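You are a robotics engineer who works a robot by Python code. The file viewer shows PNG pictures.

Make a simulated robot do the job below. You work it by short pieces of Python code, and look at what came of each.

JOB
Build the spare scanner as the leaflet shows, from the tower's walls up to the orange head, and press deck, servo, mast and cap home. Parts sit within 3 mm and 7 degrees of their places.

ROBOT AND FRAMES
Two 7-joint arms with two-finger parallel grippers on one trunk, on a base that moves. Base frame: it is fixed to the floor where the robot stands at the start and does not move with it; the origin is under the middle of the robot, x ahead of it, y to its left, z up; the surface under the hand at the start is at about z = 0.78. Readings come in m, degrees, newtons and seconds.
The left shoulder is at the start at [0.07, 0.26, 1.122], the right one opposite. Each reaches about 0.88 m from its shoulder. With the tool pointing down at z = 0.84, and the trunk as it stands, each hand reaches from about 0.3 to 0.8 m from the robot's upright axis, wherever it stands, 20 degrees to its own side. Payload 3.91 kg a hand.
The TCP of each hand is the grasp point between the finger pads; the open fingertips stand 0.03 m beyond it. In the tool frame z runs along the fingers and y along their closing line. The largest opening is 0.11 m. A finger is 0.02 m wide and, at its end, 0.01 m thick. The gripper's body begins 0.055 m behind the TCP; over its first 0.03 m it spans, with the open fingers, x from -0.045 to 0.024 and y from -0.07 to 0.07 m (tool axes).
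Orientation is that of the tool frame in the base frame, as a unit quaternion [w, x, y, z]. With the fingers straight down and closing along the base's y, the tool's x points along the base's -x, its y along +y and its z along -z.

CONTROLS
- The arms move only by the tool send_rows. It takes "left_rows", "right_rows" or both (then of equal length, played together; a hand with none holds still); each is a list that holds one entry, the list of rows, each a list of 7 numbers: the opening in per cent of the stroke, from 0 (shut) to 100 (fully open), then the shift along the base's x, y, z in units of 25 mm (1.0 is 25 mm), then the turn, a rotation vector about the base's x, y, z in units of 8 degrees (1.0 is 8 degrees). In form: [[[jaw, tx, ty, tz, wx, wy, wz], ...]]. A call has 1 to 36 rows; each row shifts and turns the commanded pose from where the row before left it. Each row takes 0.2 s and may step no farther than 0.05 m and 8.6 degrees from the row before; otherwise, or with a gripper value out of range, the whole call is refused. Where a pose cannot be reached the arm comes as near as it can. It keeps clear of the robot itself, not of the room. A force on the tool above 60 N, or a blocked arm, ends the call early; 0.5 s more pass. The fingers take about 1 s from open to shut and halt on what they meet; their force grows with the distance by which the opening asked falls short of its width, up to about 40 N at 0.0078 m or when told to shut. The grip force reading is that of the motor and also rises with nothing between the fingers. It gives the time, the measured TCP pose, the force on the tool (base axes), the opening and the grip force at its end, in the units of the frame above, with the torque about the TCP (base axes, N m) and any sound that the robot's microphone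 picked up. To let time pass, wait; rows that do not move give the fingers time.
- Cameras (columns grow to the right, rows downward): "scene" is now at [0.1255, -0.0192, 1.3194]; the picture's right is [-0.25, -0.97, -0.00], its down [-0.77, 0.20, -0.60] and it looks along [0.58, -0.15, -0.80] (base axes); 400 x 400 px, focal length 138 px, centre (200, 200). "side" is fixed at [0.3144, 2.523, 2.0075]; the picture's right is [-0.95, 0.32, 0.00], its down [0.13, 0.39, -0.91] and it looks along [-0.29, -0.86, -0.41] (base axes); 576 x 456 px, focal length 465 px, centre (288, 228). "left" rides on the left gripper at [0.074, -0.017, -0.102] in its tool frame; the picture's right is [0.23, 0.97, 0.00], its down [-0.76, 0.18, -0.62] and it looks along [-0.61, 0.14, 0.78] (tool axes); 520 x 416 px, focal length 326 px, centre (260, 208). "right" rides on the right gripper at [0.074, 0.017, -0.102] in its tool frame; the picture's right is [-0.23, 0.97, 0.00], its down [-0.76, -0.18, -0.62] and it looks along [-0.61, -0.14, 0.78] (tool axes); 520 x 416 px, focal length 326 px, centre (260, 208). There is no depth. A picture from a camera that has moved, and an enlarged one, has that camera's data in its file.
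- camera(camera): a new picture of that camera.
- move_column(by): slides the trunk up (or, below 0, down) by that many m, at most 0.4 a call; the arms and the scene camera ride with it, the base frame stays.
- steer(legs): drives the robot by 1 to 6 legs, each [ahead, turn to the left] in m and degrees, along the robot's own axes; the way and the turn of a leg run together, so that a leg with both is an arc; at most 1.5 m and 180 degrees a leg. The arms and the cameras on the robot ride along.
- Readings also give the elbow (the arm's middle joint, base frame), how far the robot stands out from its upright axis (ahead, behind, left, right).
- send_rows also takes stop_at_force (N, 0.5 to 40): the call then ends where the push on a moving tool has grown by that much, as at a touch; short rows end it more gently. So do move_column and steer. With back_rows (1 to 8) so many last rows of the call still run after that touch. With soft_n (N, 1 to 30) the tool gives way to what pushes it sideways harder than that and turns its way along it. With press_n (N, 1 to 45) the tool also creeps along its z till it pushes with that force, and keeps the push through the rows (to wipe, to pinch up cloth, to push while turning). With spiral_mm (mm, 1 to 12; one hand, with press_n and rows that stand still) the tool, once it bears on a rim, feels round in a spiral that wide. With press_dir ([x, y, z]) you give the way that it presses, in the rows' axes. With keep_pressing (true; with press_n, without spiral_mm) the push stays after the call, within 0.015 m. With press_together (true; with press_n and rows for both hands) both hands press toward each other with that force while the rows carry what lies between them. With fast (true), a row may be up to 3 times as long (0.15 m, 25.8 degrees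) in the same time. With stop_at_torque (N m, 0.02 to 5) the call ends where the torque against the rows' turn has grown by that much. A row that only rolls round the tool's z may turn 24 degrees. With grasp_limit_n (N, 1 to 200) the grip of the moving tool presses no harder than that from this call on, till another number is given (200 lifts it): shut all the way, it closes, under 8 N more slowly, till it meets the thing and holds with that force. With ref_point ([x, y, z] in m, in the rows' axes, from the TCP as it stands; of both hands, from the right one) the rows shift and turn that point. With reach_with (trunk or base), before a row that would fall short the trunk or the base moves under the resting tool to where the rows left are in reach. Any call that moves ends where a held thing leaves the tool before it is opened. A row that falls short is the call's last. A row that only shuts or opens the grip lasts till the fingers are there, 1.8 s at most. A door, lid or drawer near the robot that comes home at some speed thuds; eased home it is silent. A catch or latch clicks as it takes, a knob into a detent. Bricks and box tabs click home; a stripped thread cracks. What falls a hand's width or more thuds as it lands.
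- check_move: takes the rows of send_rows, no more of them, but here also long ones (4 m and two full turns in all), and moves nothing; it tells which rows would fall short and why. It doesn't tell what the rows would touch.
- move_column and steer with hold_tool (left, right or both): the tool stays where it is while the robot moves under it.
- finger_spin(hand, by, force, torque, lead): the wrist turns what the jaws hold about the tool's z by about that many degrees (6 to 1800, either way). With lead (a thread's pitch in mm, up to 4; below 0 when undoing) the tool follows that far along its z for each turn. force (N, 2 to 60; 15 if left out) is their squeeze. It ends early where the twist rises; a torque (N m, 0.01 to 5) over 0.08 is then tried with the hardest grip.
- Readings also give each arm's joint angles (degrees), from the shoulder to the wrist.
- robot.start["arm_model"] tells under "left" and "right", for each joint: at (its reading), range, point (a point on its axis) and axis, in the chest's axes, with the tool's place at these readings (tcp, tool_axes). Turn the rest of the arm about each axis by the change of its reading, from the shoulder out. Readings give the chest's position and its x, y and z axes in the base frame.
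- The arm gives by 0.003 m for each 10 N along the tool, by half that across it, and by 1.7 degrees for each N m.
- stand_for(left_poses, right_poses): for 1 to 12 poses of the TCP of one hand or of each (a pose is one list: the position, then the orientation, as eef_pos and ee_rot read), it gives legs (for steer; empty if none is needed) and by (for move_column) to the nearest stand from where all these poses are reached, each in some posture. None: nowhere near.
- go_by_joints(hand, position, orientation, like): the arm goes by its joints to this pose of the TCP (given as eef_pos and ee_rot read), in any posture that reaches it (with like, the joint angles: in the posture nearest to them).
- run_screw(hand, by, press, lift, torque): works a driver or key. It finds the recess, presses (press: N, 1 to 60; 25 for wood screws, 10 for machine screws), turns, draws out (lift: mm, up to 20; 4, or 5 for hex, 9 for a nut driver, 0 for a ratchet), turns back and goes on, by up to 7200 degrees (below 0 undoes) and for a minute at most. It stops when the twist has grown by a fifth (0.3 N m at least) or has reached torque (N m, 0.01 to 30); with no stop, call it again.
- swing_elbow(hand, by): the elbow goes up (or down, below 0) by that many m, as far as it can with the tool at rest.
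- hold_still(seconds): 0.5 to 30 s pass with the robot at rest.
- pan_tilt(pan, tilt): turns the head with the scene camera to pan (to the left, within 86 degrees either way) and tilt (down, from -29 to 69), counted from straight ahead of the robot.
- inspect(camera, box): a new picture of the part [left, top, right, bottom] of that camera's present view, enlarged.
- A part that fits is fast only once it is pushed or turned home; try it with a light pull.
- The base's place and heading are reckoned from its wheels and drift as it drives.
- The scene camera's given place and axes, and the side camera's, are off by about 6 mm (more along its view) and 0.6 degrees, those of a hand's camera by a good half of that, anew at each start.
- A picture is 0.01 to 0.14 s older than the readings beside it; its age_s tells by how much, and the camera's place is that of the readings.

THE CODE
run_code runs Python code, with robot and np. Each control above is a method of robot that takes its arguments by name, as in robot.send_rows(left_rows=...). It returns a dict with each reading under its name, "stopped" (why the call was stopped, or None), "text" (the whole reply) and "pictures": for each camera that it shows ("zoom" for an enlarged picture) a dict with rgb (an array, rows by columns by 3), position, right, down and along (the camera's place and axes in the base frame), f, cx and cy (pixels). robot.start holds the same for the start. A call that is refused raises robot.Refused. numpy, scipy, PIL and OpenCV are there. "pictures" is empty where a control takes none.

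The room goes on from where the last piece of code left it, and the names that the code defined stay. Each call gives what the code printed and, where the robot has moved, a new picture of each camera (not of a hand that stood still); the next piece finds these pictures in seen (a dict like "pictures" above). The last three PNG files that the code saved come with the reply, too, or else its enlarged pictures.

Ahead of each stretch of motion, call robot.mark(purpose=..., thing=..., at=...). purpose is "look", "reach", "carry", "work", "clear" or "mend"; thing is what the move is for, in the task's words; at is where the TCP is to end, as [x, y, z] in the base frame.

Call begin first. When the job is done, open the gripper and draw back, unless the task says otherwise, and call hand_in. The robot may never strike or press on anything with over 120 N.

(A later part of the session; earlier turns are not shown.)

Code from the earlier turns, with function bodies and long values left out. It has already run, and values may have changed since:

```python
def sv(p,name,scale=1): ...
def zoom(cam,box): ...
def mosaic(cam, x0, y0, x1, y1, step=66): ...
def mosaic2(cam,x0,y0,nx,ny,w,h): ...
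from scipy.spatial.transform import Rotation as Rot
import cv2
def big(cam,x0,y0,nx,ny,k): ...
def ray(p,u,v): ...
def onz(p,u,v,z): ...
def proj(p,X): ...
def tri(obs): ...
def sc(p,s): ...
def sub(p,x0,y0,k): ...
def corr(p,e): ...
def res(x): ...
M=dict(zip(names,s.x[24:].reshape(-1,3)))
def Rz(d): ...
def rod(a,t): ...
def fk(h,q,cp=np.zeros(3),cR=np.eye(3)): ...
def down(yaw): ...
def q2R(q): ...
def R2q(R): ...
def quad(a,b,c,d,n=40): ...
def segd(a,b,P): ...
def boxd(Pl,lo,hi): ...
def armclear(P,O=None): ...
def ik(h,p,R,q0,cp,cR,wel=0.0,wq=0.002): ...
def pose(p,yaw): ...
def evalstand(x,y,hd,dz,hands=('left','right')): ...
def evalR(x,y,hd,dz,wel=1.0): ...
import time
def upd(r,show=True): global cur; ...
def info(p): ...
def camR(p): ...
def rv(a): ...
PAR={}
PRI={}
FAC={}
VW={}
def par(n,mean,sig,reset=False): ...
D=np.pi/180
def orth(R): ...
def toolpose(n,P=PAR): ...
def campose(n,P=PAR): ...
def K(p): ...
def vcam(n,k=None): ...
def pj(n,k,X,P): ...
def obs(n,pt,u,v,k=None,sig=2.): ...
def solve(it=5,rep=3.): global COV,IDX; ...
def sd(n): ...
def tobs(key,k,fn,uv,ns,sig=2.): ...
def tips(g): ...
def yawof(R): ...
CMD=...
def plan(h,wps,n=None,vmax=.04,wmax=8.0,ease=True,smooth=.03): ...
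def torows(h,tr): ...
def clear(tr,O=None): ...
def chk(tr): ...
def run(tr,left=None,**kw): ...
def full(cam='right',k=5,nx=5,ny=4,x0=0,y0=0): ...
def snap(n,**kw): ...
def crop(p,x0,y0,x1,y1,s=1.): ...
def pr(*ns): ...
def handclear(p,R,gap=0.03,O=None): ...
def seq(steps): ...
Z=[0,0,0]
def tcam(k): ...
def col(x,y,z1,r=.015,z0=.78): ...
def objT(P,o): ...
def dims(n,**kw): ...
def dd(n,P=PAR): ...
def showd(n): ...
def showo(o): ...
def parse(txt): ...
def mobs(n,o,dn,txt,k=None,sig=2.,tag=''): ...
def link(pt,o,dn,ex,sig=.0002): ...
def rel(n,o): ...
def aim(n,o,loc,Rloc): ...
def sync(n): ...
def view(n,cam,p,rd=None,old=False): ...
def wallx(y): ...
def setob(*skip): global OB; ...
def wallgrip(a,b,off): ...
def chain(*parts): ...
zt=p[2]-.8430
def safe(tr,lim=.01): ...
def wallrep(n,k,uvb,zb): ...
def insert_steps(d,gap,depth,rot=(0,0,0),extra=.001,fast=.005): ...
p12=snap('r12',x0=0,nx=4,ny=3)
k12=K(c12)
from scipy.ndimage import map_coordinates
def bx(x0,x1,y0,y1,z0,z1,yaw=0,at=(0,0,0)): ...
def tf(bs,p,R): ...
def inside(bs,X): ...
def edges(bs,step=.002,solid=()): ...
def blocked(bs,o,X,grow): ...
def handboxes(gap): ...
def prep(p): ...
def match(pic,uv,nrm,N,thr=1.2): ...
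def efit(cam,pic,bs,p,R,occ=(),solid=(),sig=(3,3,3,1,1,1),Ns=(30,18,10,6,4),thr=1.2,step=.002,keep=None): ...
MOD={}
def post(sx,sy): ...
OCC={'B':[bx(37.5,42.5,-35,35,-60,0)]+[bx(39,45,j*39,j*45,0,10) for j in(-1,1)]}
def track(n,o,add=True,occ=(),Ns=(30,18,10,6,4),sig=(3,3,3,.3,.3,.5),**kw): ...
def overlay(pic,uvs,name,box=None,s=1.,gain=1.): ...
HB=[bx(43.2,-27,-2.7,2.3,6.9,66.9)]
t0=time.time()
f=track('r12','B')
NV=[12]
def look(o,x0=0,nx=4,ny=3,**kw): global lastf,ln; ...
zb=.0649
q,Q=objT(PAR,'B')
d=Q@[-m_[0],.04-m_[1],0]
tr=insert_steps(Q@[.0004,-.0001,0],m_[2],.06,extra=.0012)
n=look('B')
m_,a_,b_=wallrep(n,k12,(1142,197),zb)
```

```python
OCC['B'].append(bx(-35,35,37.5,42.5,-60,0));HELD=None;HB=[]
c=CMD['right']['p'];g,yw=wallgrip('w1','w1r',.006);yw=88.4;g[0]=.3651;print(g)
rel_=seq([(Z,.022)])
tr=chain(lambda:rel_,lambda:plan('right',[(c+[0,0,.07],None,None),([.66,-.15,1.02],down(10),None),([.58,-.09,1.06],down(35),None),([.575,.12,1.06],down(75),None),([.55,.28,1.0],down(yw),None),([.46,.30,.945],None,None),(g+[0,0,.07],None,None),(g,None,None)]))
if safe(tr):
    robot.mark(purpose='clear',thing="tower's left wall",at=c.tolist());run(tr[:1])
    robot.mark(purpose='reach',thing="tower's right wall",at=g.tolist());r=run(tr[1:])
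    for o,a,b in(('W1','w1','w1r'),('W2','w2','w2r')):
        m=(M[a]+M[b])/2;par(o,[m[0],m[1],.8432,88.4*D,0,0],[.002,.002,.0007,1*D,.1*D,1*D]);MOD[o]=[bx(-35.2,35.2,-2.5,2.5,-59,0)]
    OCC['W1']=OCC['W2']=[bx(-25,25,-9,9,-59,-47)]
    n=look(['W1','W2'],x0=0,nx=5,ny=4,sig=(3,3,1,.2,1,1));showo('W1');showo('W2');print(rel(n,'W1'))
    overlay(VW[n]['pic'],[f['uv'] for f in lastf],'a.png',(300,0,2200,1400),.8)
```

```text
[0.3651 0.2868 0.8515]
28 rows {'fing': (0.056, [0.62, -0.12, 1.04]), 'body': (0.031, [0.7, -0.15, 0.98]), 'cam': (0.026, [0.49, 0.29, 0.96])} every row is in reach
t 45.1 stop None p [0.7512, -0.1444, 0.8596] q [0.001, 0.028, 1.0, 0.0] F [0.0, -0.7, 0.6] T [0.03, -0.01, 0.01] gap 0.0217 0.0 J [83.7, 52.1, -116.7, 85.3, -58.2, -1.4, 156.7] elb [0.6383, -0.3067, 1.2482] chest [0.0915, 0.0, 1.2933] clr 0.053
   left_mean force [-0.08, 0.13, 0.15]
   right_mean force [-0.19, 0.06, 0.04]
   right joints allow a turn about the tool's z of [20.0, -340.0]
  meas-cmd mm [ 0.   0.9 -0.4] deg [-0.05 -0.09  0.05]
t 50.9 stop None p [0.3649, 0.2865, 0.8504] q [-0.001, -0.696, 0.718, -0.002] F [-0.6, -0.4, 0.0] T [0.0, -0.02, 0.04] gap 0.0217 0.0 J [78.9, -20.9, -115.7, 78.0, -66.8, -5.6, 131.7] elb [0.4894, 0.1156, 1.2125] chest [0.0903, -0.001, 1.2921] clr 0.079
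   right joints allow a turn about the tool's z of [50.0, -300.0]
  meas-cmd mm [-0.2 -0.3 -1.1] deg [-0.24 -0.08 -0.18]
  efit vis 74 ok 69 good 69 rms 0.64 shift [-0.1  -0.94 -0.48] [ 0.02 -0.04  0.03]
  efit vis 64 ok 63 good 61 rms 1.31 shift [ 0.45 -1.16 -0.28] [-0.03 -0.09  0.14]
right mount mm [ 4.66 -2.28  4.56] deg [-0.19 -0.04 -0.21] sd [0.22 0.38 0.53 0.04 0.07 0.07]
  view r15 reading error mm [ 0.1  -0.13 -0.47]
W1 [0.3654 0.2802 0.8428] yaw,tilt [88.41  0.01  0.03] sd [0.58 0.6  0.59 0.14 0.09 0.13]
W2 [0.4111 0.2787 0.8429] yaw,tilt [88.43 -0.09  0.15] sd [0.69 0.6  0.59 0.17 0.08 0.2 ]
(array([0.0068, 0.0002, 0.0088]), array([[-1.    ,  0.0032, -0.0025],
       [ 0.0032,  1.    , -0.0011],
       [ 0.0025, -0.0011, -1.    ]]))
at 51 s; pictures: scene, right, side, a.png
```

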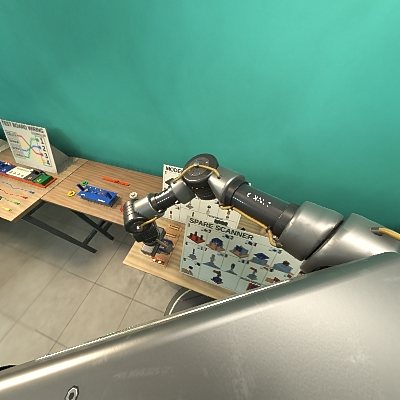

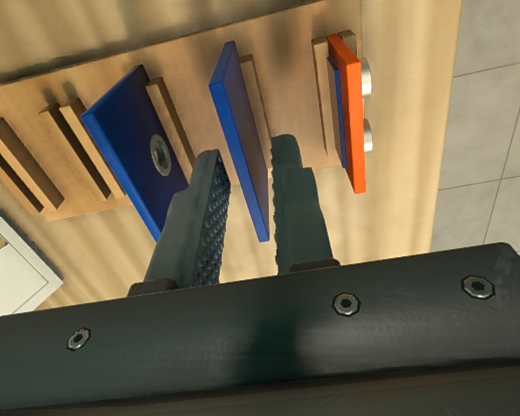

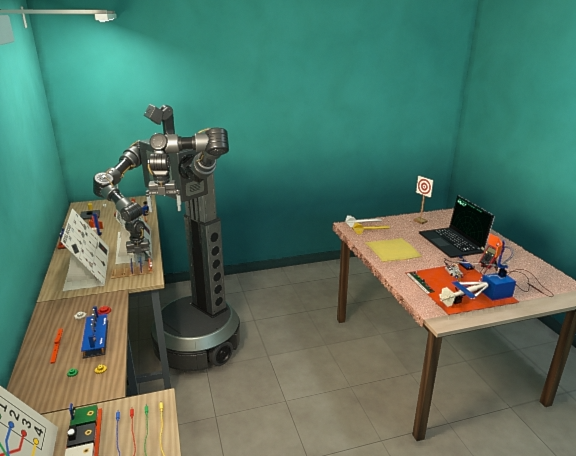

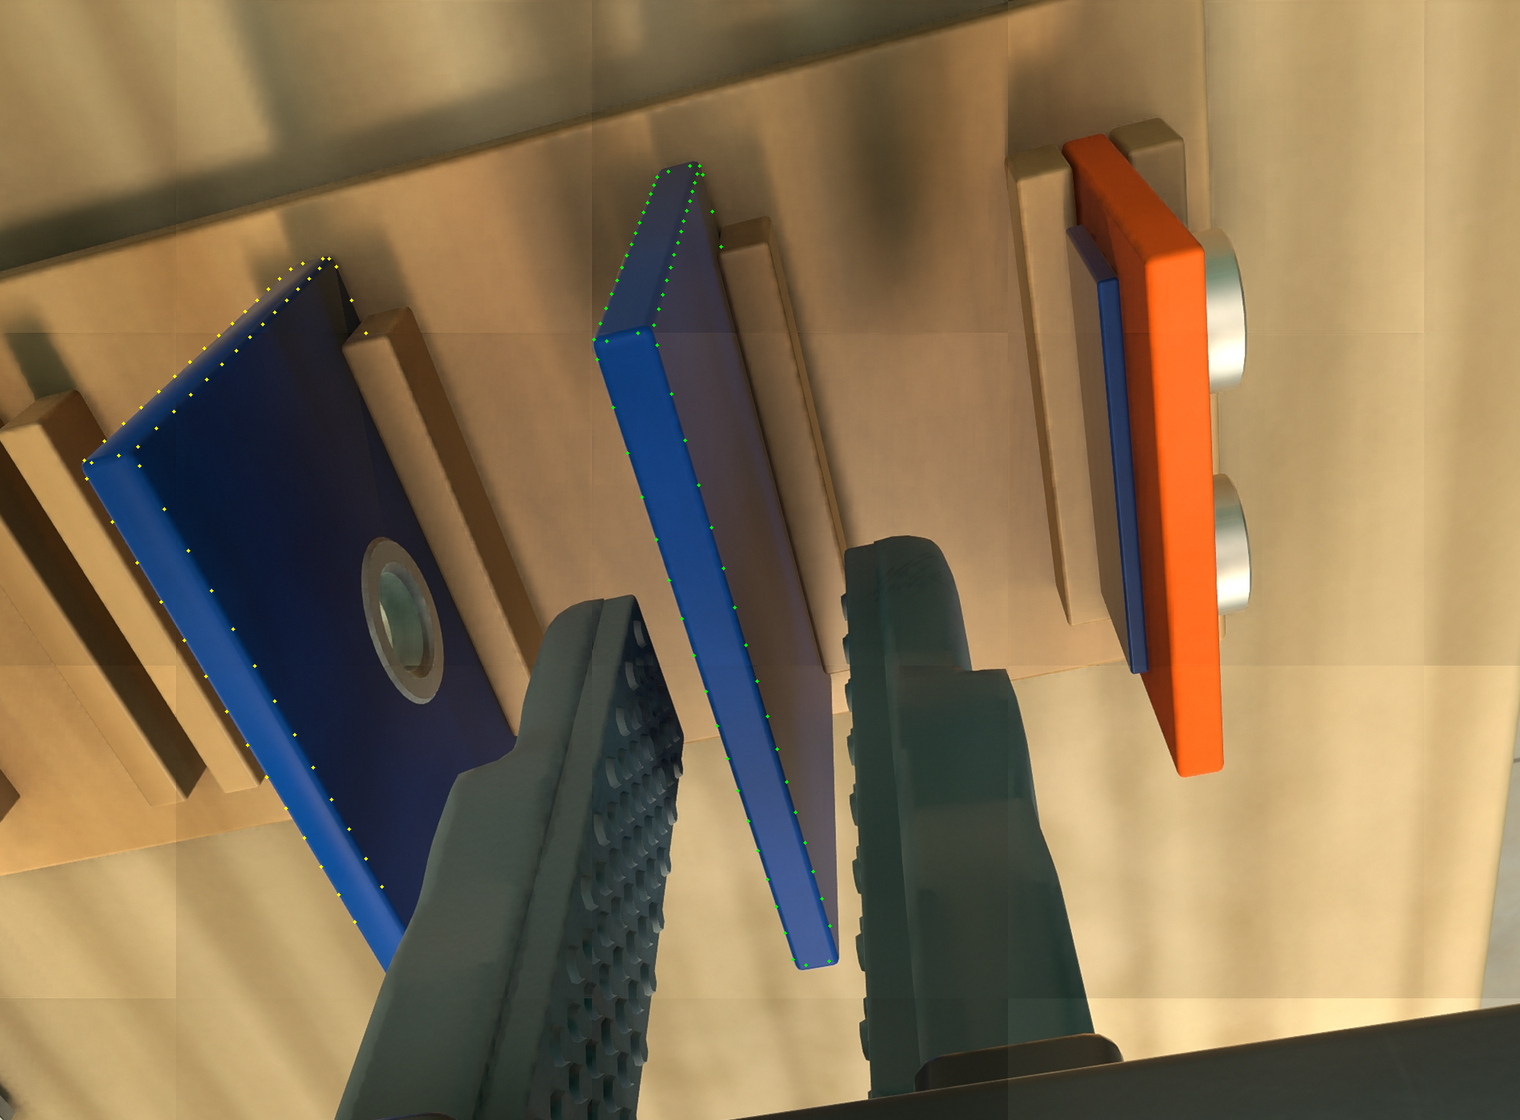

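```python
for o in('W1','W2'):
    PRI[o]=(PRI[o][0],np.array([.02,.02,.02,1*D,.1*D,1*D]));MOD[o]=[bx(-35.4,35.4,-2.5,2.5,-59,0)]
dims('dW',L=(35.2,.1))
for o,a,b in(('W1','w1','w1r'),('W2','w2','w2r')):link(a,o,'dW','L,0,0');link(b,o,'dW','-L,0,0');track(ln,o,sig=(3,3,1,.2,1,1),Ns=(10,6,4))
k15=K(crop(VW['r15']['pic'],300,0,2200,1400,.8))
obs('r15','sensr',1175,253,k15);obs('r15','sensl',1201,774,k15)
solve();pr('sensl','sensr');showo('W1');showo('W2');showo('B');print(rel(ln,'W1'),FAC['tips0'][0](PAR),FAC['tips3'][0](PAR),PAR['tip'])
PRI['right']=(PAR['right'].copy(),np.array([.00003]*3+[.01*D]*3))
def inhand(n,o,p,R,sig=(1,.5,.5,.5,.5,.5),Ns=(18,10,6,4),occ=(),**kw):
    global HP,HR,HB
    pic=VW[n]['pic'];f=efit(tcam(K(pic)),pic,MOD[o],p,R,occ=handboxes(VW[n]['rd']['right_finger_gap'])+list(occ),sig=sig,Ns=Ns,**kw)
    HP,HR=f['p'],f['R'];HB=tf(MOD[o],HP,HR);print('  in hand',HP*1e3,HR.round(4).tolist());return f
def intool(n,o):
    p,R=toolpose(n);q,Q=objT(PAR,o);return (q-p)@R,R.T@Q
def shot(**kw):
    global ln
    NV[0]+=1;ln='r%d'%NV[0];snap(ln,**kw);return ln
p0,R0=intool(ln,'W1');sync(ln)
robot.mark(purpose='reach',thing="tower's right wall",at=CMD['right']['p'].tolist())
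r=run(seq([(Z,0)]))
n=shot(nx=4,ny=3);f=inhand(n,'W1',p0*[1,0,1],R0,occ=tf(OCC['W1'],p0,R0));print(p0)
overlay(VW[n]['pic'],[f['uv']],'a.png',(900,100,1500,900),1)
```

```text
efit vis 73 ok 68 good 68 rms 0.44 shift [ 0.03  0.24 -0.12] [ 0.01 -0.01 -0.  ]
  efit vis 63 ok 63 good 62 rms 1.18 shift [ 0.08  0.24 -0.13] [-0.02  0.05 -0.01]
right mount mm [ 4.65 -2.68  5.21] deg [-0.19 -0.04 -0.23] sd [0.21 0.46 0.66 0.04 0.06 0.07]
sensl [0.3202 0.3094 0.8311] [0.4 0.8 1.3]
sensr [0.3193 0.2525 0.834 ] [0.6 1.  2.9]
W1 [0.3648 0.2803 0.8432] yaw,tilt [88.48  0.04 -0.03] sd [0.34 0.4  0.89 0.13 0.09 0.13]
W2 [0.41   0.2788 0.8437] yaw,tilt [88.54 -0.06 -0.09] sd [0.32 0.38 0.88 0.15 0.08 0.17]
B [ 0.7402 -0.185   0.8543] yaw,tilt [-3.18  0.   -0.02] sd [0.27 0.24 0.8  0.09 0.04 0.04]
(array([0.0067, 0.0001, 0.0088]), array([[-1.    ,  0.004 , -0.0035],
       [ 0.004 ,  1.    ,  0.0001],
       [ 0.0035,  0.0001, -1.    ]])) [[ 0.5738 -0.542 ]
 [ 0.9263  0.7247]
 [-0.753   0.9973]
 [-0.7907 -1.2028]] [[ 1.8037 -0.4524]
 [ 1.7235  1.1767]
 [-1.7147  0.9441]] [0.0098 0.0297]
t 51.7 stop None p [0.3651, 0.2868, 0.8503] q [-0.001, -0.696, 0.718, -0.002] F [-0.1, 0.3, -0.4] T [0.0, 0.04, 0.0] gap 0.0036 40.0 J [78.9, -21.0, -115.8, 77.9, -66.8, -5.6, 131.7] elb [0.4926, 0.117, 1.2133] chest [0.0925, 0.0, 1.2917] clr 0.079
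   left_mean force [0.08, 0.05, -0.16]
   right_mean force [-0.28, -0.13, 0.13]
   right joints allow a turn about the tool's z of [50.0, -300.0]
  meas-cmd mm [ 0.2 -0.2 -1.7] deg [-0.08 -0.06 -0.03]
  efit vis 53 ok 49 good 48 rms 0.59 shift [ 0.31 -0.32 -0.01] [-0.05  0.01 -0.07]
  in hand [ 6.9986 -0.325   8.8572] [[-1.0, 0.0052, 0.0033], [0.0052, 1.0, -0.0009], [-0.0033, -0.0009, -1.0]]
[ 0.0067 -0.0001  0.0089]
at 52 s; pictures: scene, right, side, a.png
```

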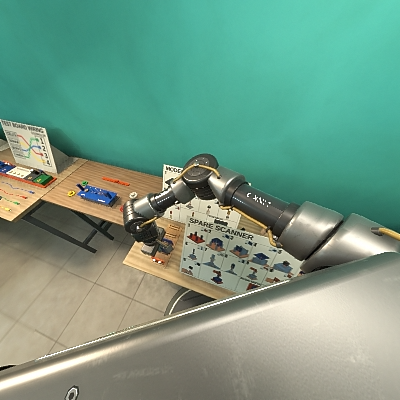

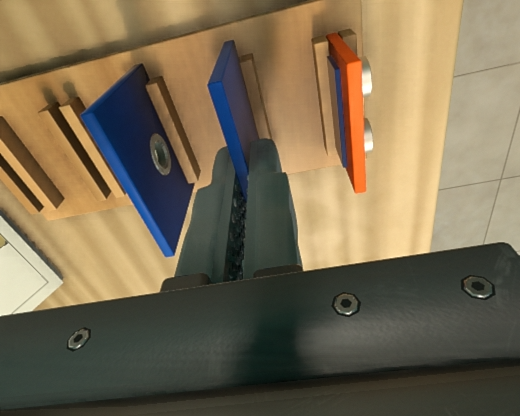

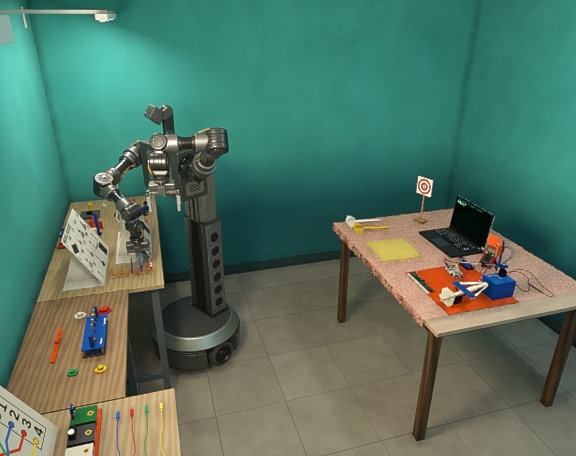

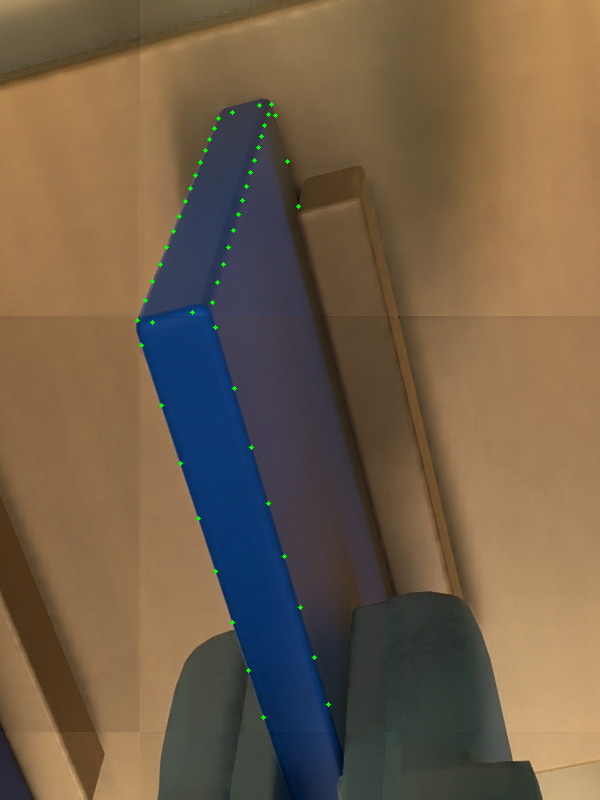

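```python
zb=.0674;uvb=(1145,203);nb=onz(tcam(k12),*uvb,zb);print(nb)
c=CMD['right']['p'];q,Q=objT(PAR,'B');HELD=([-.03,-.003,.006],[.045,.003,.069])
tg=q+Q@[nb[0]-.0351,-.040+.0002,zb+.007]
tr=plan('right',[(c+[0,0,.1],None,None),([.47,.295,.98],None,None),([.555,.26,1.01],None,None),([.575,.12,1.06],down(75),None),([.58,-.09,1.06],down(35),None),([.66,-.19,1.03],down(10),None),(tg+[0,0,.05],Q@down(0),None),(tg,None,None)])
if safe(tr):
    robot.mark(purpose='carry',thing="tower's right wall",at=tg.tolist())
    r=run(tr+[tr[-1]]);n=look('B');m_,a_,b_=wallrep(n,k12,uvb,zb)
    t_,Q_=rel(n,'B');w=Rot.from_matrix(Q@down(0)@toolpose(n)[1].T).as_rotvec()/D
    d=Q@[-m_[0],-.04-m_[1],0];h=m_[2]-.0015
    r=run(seq([(d*.7+[0,0,-h*.5],None,w),(d*.3+[0,0,-h*.35],None),([0,0,-h*.15],None)]));n=look('B');m_,a_,b_=wallrep(n,k12,uvb,zb)
    overlay(VW[n]['pic'],[lastf[0]['uv'],[uvb]],'a.png',(900,0,1400,450),1.5,1.3)
```

```text
[ 0.0428 -0.0003  0.0674]
26 rows {'fing': (0.065, [0.58, -0.04, 1.06]), 'body': (0.058, [0.56, 0.21, 1.03]), 'cam': (0.031, [0.36, 0.29, 0.86]), 'held': (0.038, [0.58, -0.08, 1.06])} every row is in reach
t 57.4 stop None p [0.7445, -0.2243, 0.9287] q [0.001, 0.026, 1.0, -0.001] F [0.1, 0.8, 0.4] T [0.01, -0.03, 0.02] gap 0.0036 40.1 J [97.6, 64.5, -123.3, 94.4, -63.3, 1.1, 152.1] elb [0.6089, -0.383, 1.2995] chest [0.0924, 0.0002, 1.2916] clr 0.059
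   right joints allow a turn about the tool's z of [20.0, -330.0]
  meas-cmd mm [-1.1  0.9 -0. ] deg [-0.12 -0.09  0.2 ]
  efit vis 175 ok 164 good 154 rms 1.06 shift [-0.15 -0.52  0.15] [ 0.01 -0.07 -0.02]
right mount mm [ 4.65 -2.68  5.21] deg [-0.19 -0.04 -0.23] sd [0.03 0.03 0.03 0.01 0.01 0.01]
  view r17 reading error mm [-0.15 -0.5   0.11]
tcp [  7.7303 -38.9041  74.2099] near bottom [-34.9494 -39.5063   6.7557] far [ 35.2502 -39.2789   6.8461] mid [  0.1504 -39.3926   6.8009] toolz [ 0.0013 -0.0021 -1.    ]
t 58.3 stop None p [0.7453, -0.2239, 0.9233] q [0.0, 0.026, 1.0, -0.001] F [0.3, 0.5, -0.6] T [0.04, -0.03, 0.01] gap 0.0036 40.1 J [96.6, 64.2, -123.3, 93.9, -62.5, 0.9, 151.9] elb [0.6042, -0.3832, 1.2956] chest [0.0926, 0.0003, 1.2916] clr 0.058
   right joints allow a turn about the tool's z of [20.0, -330.0]
  meas-cmd mm [-0.2  1.1  0.1] deg [-0.11  0.02  0.2 ]
  efit vis 170 ok 158 good 157 rms 1.31 shift [0.03 0.42 0.62] [-0.03 -0.03  0.07]
right mount mm [ 4.65 -2.68  5.21] deg [-0.18 -0.04 -0.23] sd [0.03 0.03 0.03 0.01 0.01 0.01]
  view r18 reading error mm [0.05 0.4  0.57]
tcp [  8.079  -38.9824  67.8338] near bottom [-34.6539 -39.3974   0.4118] far [ 35.5461 -39.3304   0.4483] mid [  0.4461 -39.3639   0.4301] toolz [ 0.0005 -0.0008 -1.    ]
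at 58 s; pictures: scene, right, side, a.png
```

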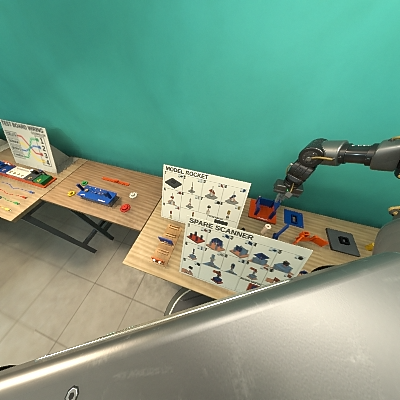

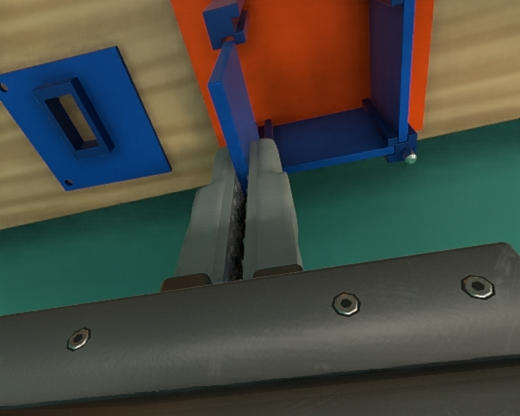

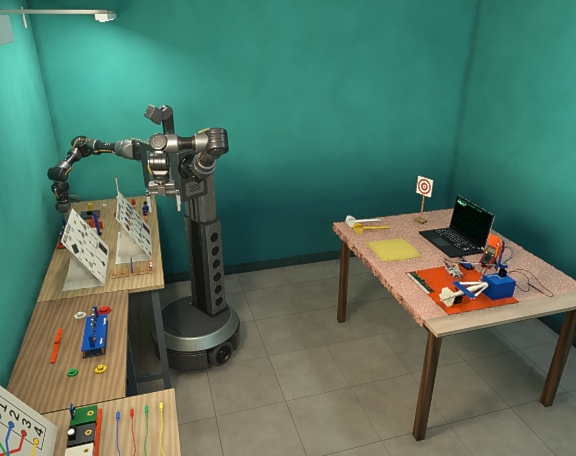

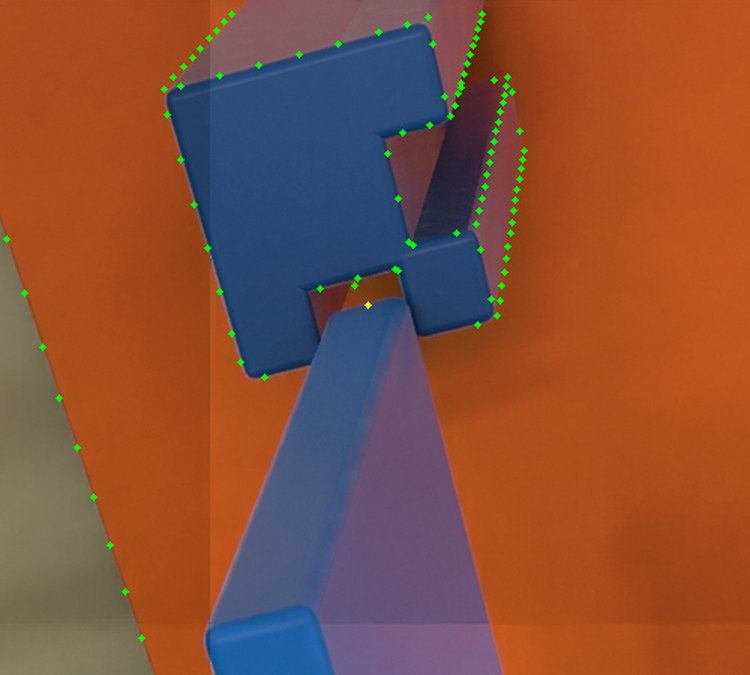

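```python
def wall_in(tgt,along,uvb,zb,tol=(.0006,.0003)):
    global m_,a_,b_,r
    q,Q=objT(PAR,'B')
    for i in range(3):
        e=np.array([tgt[0]-m_[0],tgt[1]-m_[1],0])
        if abs(e[along])<tol[0] and abs(e[1-along])<tol[1]:break
        if i==2:print('not aligned');return False
        r=run(seq([(Q@e,None)]));n=look('B');m_,a_,b_=wallrep(n,k12,uvb,zb)
    tr=insert_steps(Q@e*.7,m_[2],.06,extra=.001)
    robot.mark(purpose='carry',thing="tower's wall",at=tr[-1][0].tolist())
    r=run(tr,stop_at_force=4);n=look('B');m_,a_,b_=wallrep(n,k12,uvb,zb);return True
wall_in((-.0001,-.04),0,uvb,zb)
overlay(VW[ln]['pic'],[],'a.png',(600,0,2080,1248),.55,1.3)
```

```text
t 58.7 stop None p [0.7448, -0.2248, 0.9207] q [0.0, 0.026, 1.0, 0.0] F [0.2, 0.3, -0.6] T [0.03, 0.0, -0.03] gap 0.0036 40.2 J [96.6, 64.4, -123.3, 94.0, -62.5, 0.9, 151.9] elb [0.6084, -0.3856, 1.2974] chest [0.0926, 0.0002, 1.2916] clr 0.059
   right joints allow a turn about the tool's z of [20.0, -330.0]
  meas-cmd mm [-0.7  0.2 -1.5] deg [0.05 0.05 0.14]
  efit vis 171 ok 165 good 162 rms 1.25 shift [-0.1   0.07 -0.49] [0.   0.02 0.11]
right mount mm [ 4.65 -2.68  5.21] deg [-0.18 -0.04 -0.23] sd [0.03 0.03 0.03 0.01 0.01 0.01]
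  view r19 reading error mm [-0.01  0.08 -0.39]
tcp [  7.5794 -40.2175  67.6557] near bottom [-35.1489 -40.5714   0.2307] far [ 35.051  -40.5126   0.2718] mid [ -0.049  -40.542    0.2512] toolz [ 0.0006  0.     -1.    ]
t 59.0 stop None p [0.7447, -0.2249, 0.9207] q [0.0, 0.026, 1.0, 0.0] F [0.7, -0.8, -0.5] T [-0.01, 0.03, 0.0] gap 0.0036 40.5 J [96.6, 64.4, -123.3, 94.0, -62.5, 0.9, 151.9] elb [0.6084, -0.3856, 1.2974] chest [0.0926, 0.0002, 1.2916] clr 0.059
   right joints allow a turn about the tool's z of [20.0, -330.0]
  meas-cmd mm [-0.8  0.2 -1.3] deg [0.   0.06 0.14]
  efit vis 171 ok 167 good 166 rms 1.26 shift [-0.06  0.1  -0.44] [-0.    0.01  0.11]
right mount mm [ 4.65 -2.68  5.21] deg [-0.18 -0.04 -0.23] sd [0.03 0.03 0.03 0.01 0.01 0.01]
  view r20 reading error mm [ 0.02  0.12 -0.35]
tcp [  7.4862 -40.3226  67.654 ] near bottom [-35.2499 -40.6767   0.234 ] far [ 34.9501 -40.6142   0.2669] mid [ -0.1499 -40.6454   0.2504] toolz [ 0.0005  0.0001 -1.    ]
not aligned
at 59 s; pictures: scene, side, a.png
```

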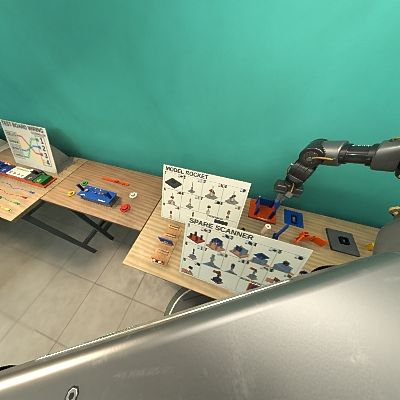

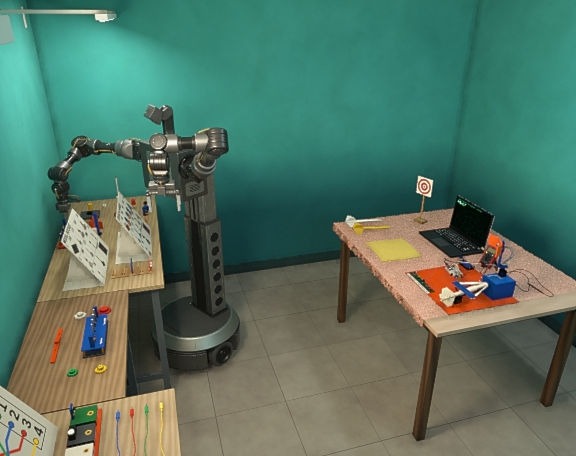

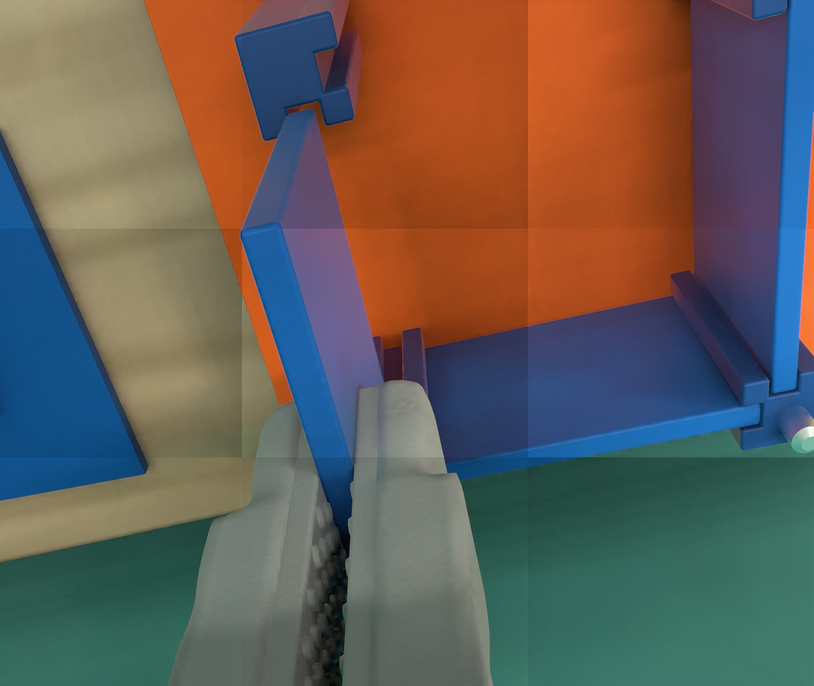

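```python
q,Q=objT(PAR,'B');tr=insert_steps(Q@[0,.0001,0],m_[2],.06,extra=.001)
robot.mark(purpose='carry',thing="tower's right wall",at=tr[-1][0].tolist())
r=run(tr,stop_at_force=5);n=look('B');m_,a_,b_=wallrep(n,k12,uvb,zb)
overlay(VW[ln]['pic'],[],'a.png',(600,0,2080,1248),.55,1.3)
```

```text
t 63.5 stop None p [0.745, -0.2251, 0.862] q [0.0, 0.027, 1.0, 0.001] F [0.6, -1.4, 3.0] T [-0.03, 0.13, 0.0] gap 0.0036 40.0 J [84.5, 62.1, -118.5, 87.7, -56.4, -1.2, 148.9] elb [0.6161, -0.3719, 1.2574] chest [0.0923, 0.0002, 1.2917] clr 0.056
   right joints allow a turn about the tool's z of [20.0, -330.0]
  meas-cmd mm [-0.4  0.5  1.3] deg [0.12 0.05 0.01]
  efit vis 164 ok 147 good 139 rms 1.45 shift [0.09 0.   0.01] [-0.03  0.05  0.29]
right mount mm [ 4.65 -2.68  5.21] deg [-0.18 -0.04 -0.23] sd [0.03 0.03 0.03 0.01 0.01 0.01]
  view r21 reading error mm [ 0.23 -0.01  0.1 ]
tcp [  7.0931 -39.9079   7.443 ] near bottom [-35.694  -39.9295 -59.9455] far [ 34.5056 -40.139  -59.9654] mid [ -0.5942 -40.0342 -59.9554] toolz [-0.0003  0.0025 -1.    ]
at 64 s; pictures: scene, right, side, a.png
```

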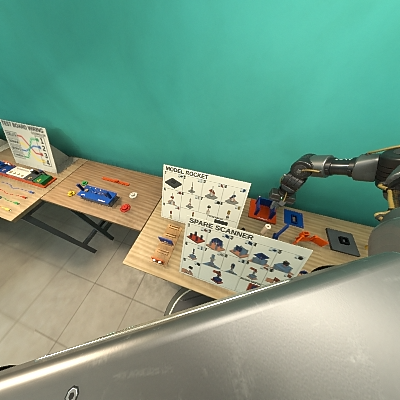

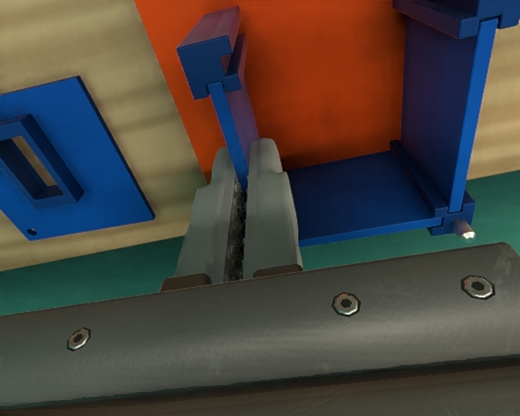

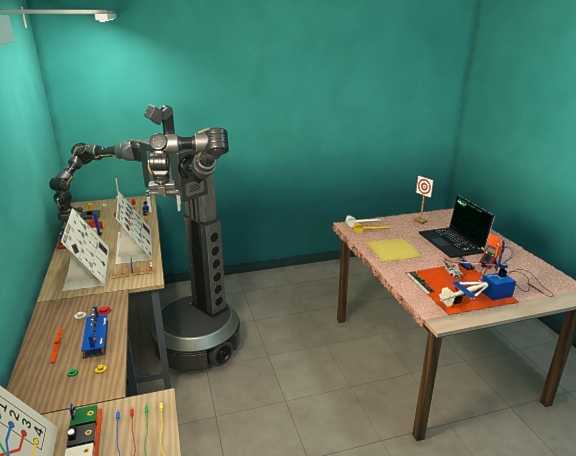

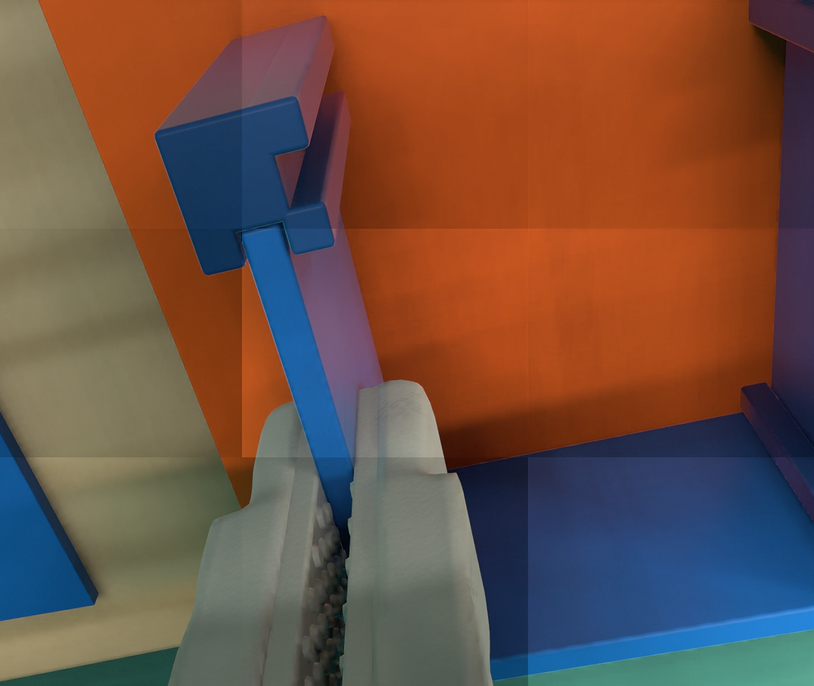

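```python
def onplane(cam,u,v,p,nrm):
    o,d=ray(cam,u,v);return o+d*((p-o)@nrm)/(d@nrm)
qw,Qw=objT(PAR,'W2');print([((onplane(vcam('r15',k15),u,v,qw+Qw[:,1]*.003,Qw[:,1])-qw)@Qw*1e3).round(1) for u,v in[(403,620),(362,590),(372,635),(390,675),(420,703),(384,537),(438,610)]])
OCC['B'].append(bx(-35,35,-37.5,-42.5,-60,0));HELD=None;HB=[]
c=CMD['right']['p'];g=qw+Qw@[.008,0,0];g[2]=.855;yw=88.5;print(g)
rel_=seq([(Z,.022)])
tr=chain(lambda:rel_,lambda:plan('right',[(c+[0,0,.07],None,None),([.66,-.18,1.02],down(10),None),([.58,-.09,1.06],down(35),None),([.575,.12,1.06],down(75),None),([.55,.28,1.0],down(yw),None),([.47,.30,.945],None,None),(g+[0,0,.065],None,None),(g,None,None)]))
if safe(tr):
    robot.mark(purpose='clear',thing="tower's right wall",at=c.tolist());run(tr[:1])
    robot.mark(purpose='reach',thing="tower's front wall with the port",at=g.tolist());r=run(tr[1:])
    n=look('W2',x0=0,nx=5,ny=4,sig=(3,3,2,.2,1,1));print(rel(n,'W2'))
    overlay(VW[n]['pic'],[f['uv'] for f in lastf],'a.png',(700,0,2600,1400),.5)
```

```text
[array([ -0.5,   3. , -32.2]), array([ -8.,   3., -26.]), array([ -3.7,   3. , -23.2]), array([  1.4,   3. , -22.8]), array([  7.8,   3. , -26.5]), array([ -8.9,   3. , -37.3]), array([  4.2,   3. , -42.8])]
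[0.4102 0.2868 0.855 ]
27 rows {'fing': (0.058, [0.58, -0.03, 1.06]), 'body': (0.052, [0.64, -0.16, 1.03]), 'cam': (0.016, [0.41, 0.29, 0.88])} every row is in reach
t 64.1 stop None p [0.7455, -0.2251, 0.86] q [-0.001, 0.027, 1.0, 0.001] F [0.0, -0.7, -1.3] T [0.05, 0.01, -0.02] gap 0.0215 0.0 J [84.3, 62.0, -118.6, 87.6, -56.4, -1.2, 148.8] elb [0.6151, -0.3713, 1.2543] chest [0.0928, 0.0002, 1.2916] clr 0.056
   left_mean force [-0.21, -0.25, 0.09]
   right_mean force [0.33, -0.41, 1.39]
   right joints allow a turn about the tool's z of [20.0, -330.0]
  meas-cmd mm [ 0.4  0.2 -1.8] deg [-0.03  0.12  0.21]
t 69.7 stop None p [0.4101, 0.2868, 0.8535] q [0.0, -0.698, 0.716, 0.001] F [-0.2, 0.2, -0.6] T [-0.02, -0.05, -0.04] gap 0.0215 0.0 J [82.0, -17.8, -118.7, 77.2, -62.7, -1.8, 127.7] elb [0.5122, 0.1052, 1.2298] chest [0.0912, -0.0009, 1.2916] clr 0.070
   right joints allow a turn about the tool's z of [50.0, -310.0]
  meas-cmd mm [-0.1  0.  -1.5] deg [0.08 0.08 0.04]
  efit vis 73 ok 73 good 71 rms 0.75 shift [-0.08  0.86 -0.03] [-0.02  0.04 -0.22]
right mount mm [ 4.65 -2.68  5.21] deg [-0.18 -0.04 -0.23] sd [0.03 0.03 0.03 0.01 0.01 0.01]
  view r22 reading error mm [-0.06  0.66  0.06]
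(array([0.007 , 0.0001, 0.0108]), array([[-1.    , -0.0024,  0.002 ],
       [-0.0024,  1.    ,  0.0018],
       [-0.002 ,  0.0018, -1.    ]]))
at 70 s; pictures: scene, right, side, a.png
```

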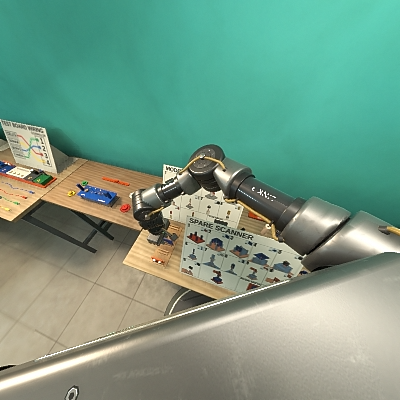

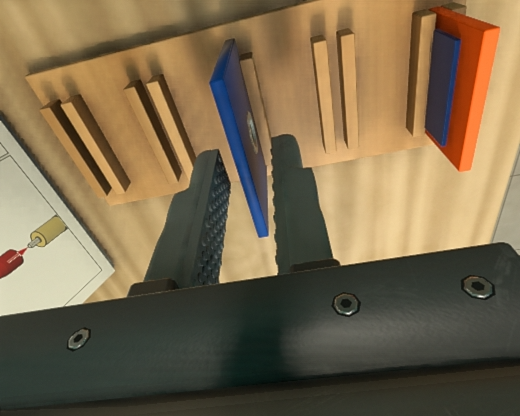

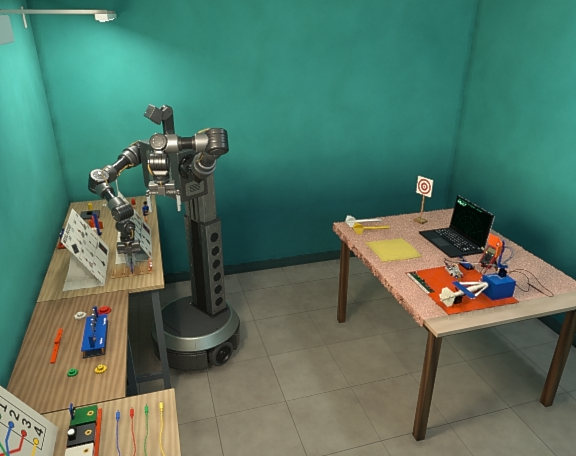

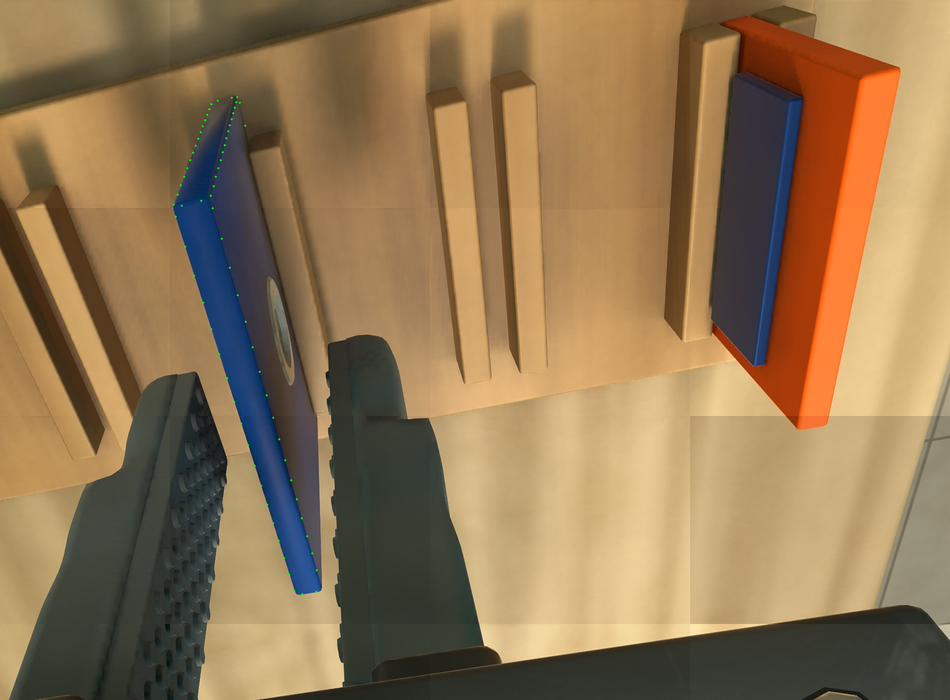

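```python
k22=K(crop(VW['r22']['pic'],700,0,2600,1400,.5))
obs('r22','sensr',881,72,k22,1.5);obs('r22','sensl',813,427,k22,1.5)
p0,R0=intool(ln,'W2')
robot.mark(purpose='reach',thing="tower's front wall with the port",at=CMD['right']['p'].tolist())
r=run(seq([(Z,0)]))
n=shot(nx=4,ny=3);f=inhand(n,'W2',p0*[1,0,1],R0,occ=tf(OCC['W2'],p0,R0))
zb=HP[2]+.0585
c=CMD['right']['p'];q,Q=objT(PAR,'B');HELD=([-.03,-.004,.006],[.045,.004,.071])
tg=q+Q@[-.040-.0002,HP[0]+.0005,zb+.007]
tr=plan('right',[(c+[0,0,.055],None,None),([.48,.295,.95],None,None),([.555,.26,1.0],None,None),([.575,.12,1.06],None,None),([.58,-.09,1.06],None,None),([.64,-.165,1.03],None,None),(tg+[0,0,.06],Q@down(90),None),(tg,None,None)])
if .003<r['right_finger_gap']<.0045 and safe(tr):
    robot.mark(purpose='carry',thing="tower's front wall with the port",at=tg.tolist())
    r=run(tr);n=look('B');print(rel(n,'B'))
    overlay(VW[n]['pic'],[lastf[0]['uv']],'a.png',(900,0,1400,450),2,1.3)
```

```text
t 70.5 stop None p [0.4103, 0.2864, 0.8557] q [0.001, -0.698, 0.716, 0.001] F [0.6, 0.0, -0.7] T [-0.03, 0.01, 0.0] gap 0.0037 39.7 J [82.2, -17.7, -118.6, 77.3, -62.8, -1.8, 127.8] elb [0.5106, 0.102, 1.2303] chest [0.0908, -0.0006, 1.2916] clr 0.071
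   left_mean force [0.13, 0.03, 0.1]
   right_mean force [-0.03, 0.23, 0.13]
   right joints allow a turn about the tool's z of [50.0, -310.0]
  meas-cmd mm [0.3 0.4 1.4] deg [ 0.09 -0.05 -0.01]
  efit vis 53 ok 53 good 53 rms 0.99 shift [ 0.43 -0.09  0.05] [-0.16  0.02  0.06]
  in hand [ 7.4949 -0.092  10.8383] [[-1.0, -0.0034, -0.0024], [-0.0034, 1.0, -0.0009], [0.0024, -0.0009, -1.0]]
23 rows {'fing': (0.065, [0.58, -0.06, 1.06]), 'body': (0.053, [0.56, 0.21, 1.02]), 'cam': (0.015, [0.41, 0.29, 0.86]), 'held': (0.049, [0.59, -0.1, 1.05])} every row is in reach
t 75.7 stop None p [0.7007, -0.1754, 0.9314] q [0.002, -0.688, 0.725, -0.001] F [0.3, 0.8, -0.3] T [0.02, -0.01, -0.01] gap 0.0037 39.7 J [98.1, 61.4, -123.9, 106.1, -63.1, -3.6, 75.6] elb [0.6185, -0.3665, 1.3034] chest [0.091, -0.0011, 1.2913] clr 0.086
   right joints allow a turn about the tool's z of [100.0, -250.0]
  meas-cmd mm [ 0.2 -0.5  0.8] deg [ 0.08 -0.23  0.14]
  efit vis 225 ok 221 good 219 rms 1.03 shift [0.97 0.46 0.77] [ 0.02  0.02 -0.07]
right mount mm [ 4.65 -2.68  5.21] deg [-0.18 -0.04 -0.23] sd [0.03 0.03 0.03 0.01 0.01 0.01]
  view r24 reading error mm [0.89 0.45 0.69]
(array([-0.0406,  0.0069,  0.0753]), array([[ 0.0025, -1.    ,  0.0032],
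       [-1.    , -0.0025,  0.    ],
       [ 0.    , -0.0032, -1.    ]]))
at 76 s; pictures: scene, right, side, a.png
```

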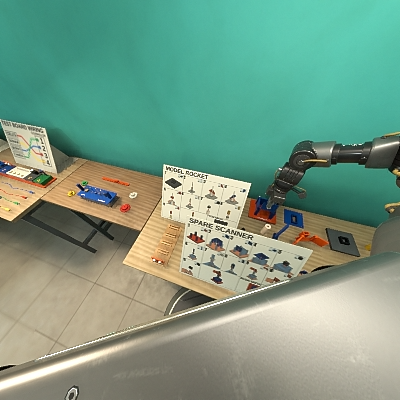

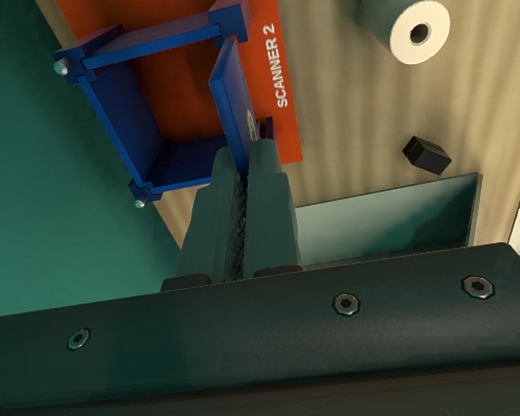

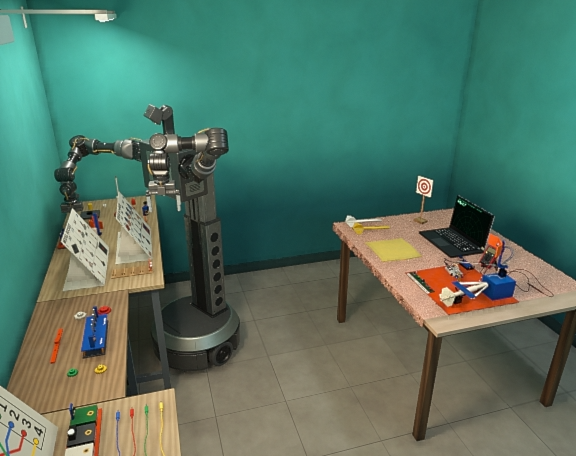

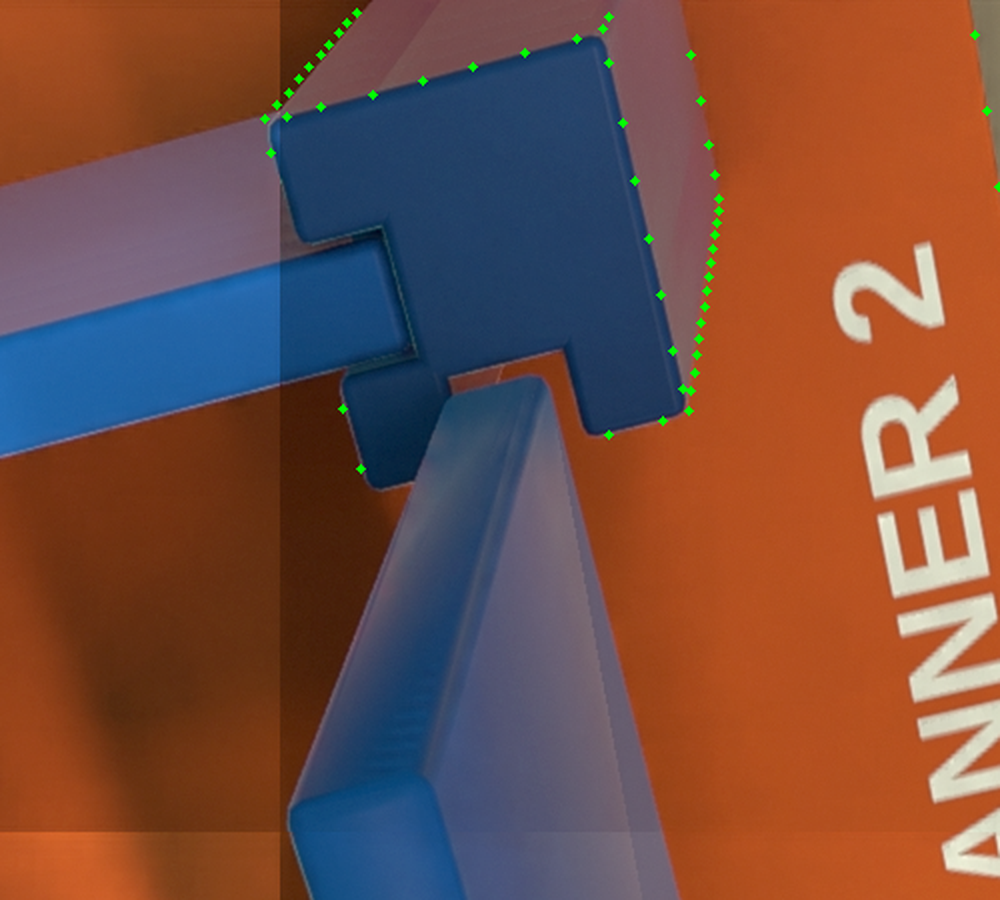

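```python
CAP24=big('right',312,83.2,2,2,5)
uvb=(1147.5,192);m_,a_,b_=wallrep(ln,k12,uvb,zb)
w=Rot.from_matrix(Q@down(90)@toolpose(ln)[1].T).as_rotvec()/D
d=Q@[-.04-m_[0],-m_[1],0];h=m_[2]-.0014
r=run(seq([(d*.7+[0,0,-h*.5],None,w*.7),(d*.3+[0,0,-h*.35],None),([0,0,-h*.15],None)]));n=look('B');m_,a_,b_=wallrep(n,k12,uvb,zb)
wall_in((-.04,0),1,uvb,zb,tol=(.0008,.00055))
overlay(VW[ln]['pic'],[],'a.png',(0,0,1700,1248),.5,1.3)
```

```text
tcp [-40.5673   6.8582  75.2837] near bottom [-40.1448 -36.3919   5.9461] far [-40.3209  33.8078   5.946 ] mid [-40.2329  -1.292    5.946 ] toolz [ 0.0032  0.     -1.    ]
t 76.4 stop None p [0.7011, -0.1731, 0.9259] q [0.001, -0.688, 0.725, 0.0] F [0.2, 0.5, 0.3] T [0.03, -0.04, 0.01] gap 0.0037 39.4 J [97.5, 61.0, -123.9, 105.6, -62.6, -3.7, 75.5] elb [0.619, -0.3647, 1.3052] chest [0.091, -0.001, 1.2913] clr 0.084
   right joints allow a turn about the tool's z of [100.0, -250.0]
  meas-cmd mm [0.7 1.6 0.8] deg [ 0.08 -0.01  0.09]
  efit vis 215 ok 214 good 209 rms 1.01 shift [-0.21  0.69 -0.05] [-0.01  0.11 -0.07]
right mount mm [ 4.65 -2.68  5.21] deg [-0.18 -0.04 -0.23] sd [0.03 0.03 0.03 0.01 0.01 0.01]
  view r25 reading error mm [-0.11  0.69  0.02]
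tcp [-39.8063   8.7213  71.9431] near bottom [-39.429  -34.4879   2.5777] far [-39.613   35.7118   2.6223] mid [-39.521   0.612   2.6  ] toolz [ 0.0025  0.0006 -1.    ]
t 81.3 stop stopped in row 22 (right hand): the force on the tool changed by as much as was asked; the commanded pose now lies on the row's line, as far along as the tool got p [0.7008, -0.1754, 0.8656] q [0.001, -0.688, 0.725, 0.0] F [0.7, -1.3, -0.1] T [0.0, 0.03, -0.02] gap 0.0037 40.1 J [86.9, 59.1, -121.2, 99.7, -56.7, -7.1, 71.8] elb [0.6252, -0.3546, 1.261] chest [0.0918, -0.0006, 1.2904] clr 0.083
   right joints allow a turn about the tool's z of [100.0, -250.0]
   stopped in row 22 (right hand) the force on the tool changed by as much as was asked; the commanded pose now lies on the row's line, as far along as the tool got
  meas-cmd mm [ 0.2 -0.9  2.9] deg [ 0.05  0.07 -0.  ]
  STOPPED, command reset
  efit vis 172 ok 169 good 164 rms 1.41 shift [ 0.38 -0.47  0.2 ] [ 0.06 -0.02 -0.1 ]
right mount mm [ 4.65 -2.68  5.21] deg [-0.18 -0.04 -0.23] sd [0.03 0.03 0.03 0.01 0.01 0.01]
  view r26 reading error mm [ 0.38 -0.36  0.16]
tcp [-40.264    7.7837  10.9595] near bottom [-39.8641 -35.4528 -58.388 ] far [-40.1501  34.7466 -58.3726] mid [-40.0071  -0.3531 -58.3803] toolz [ 0.0019  0.0002 -1.    ]
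at 81 s; pictures: scene, right, side, a.png
```

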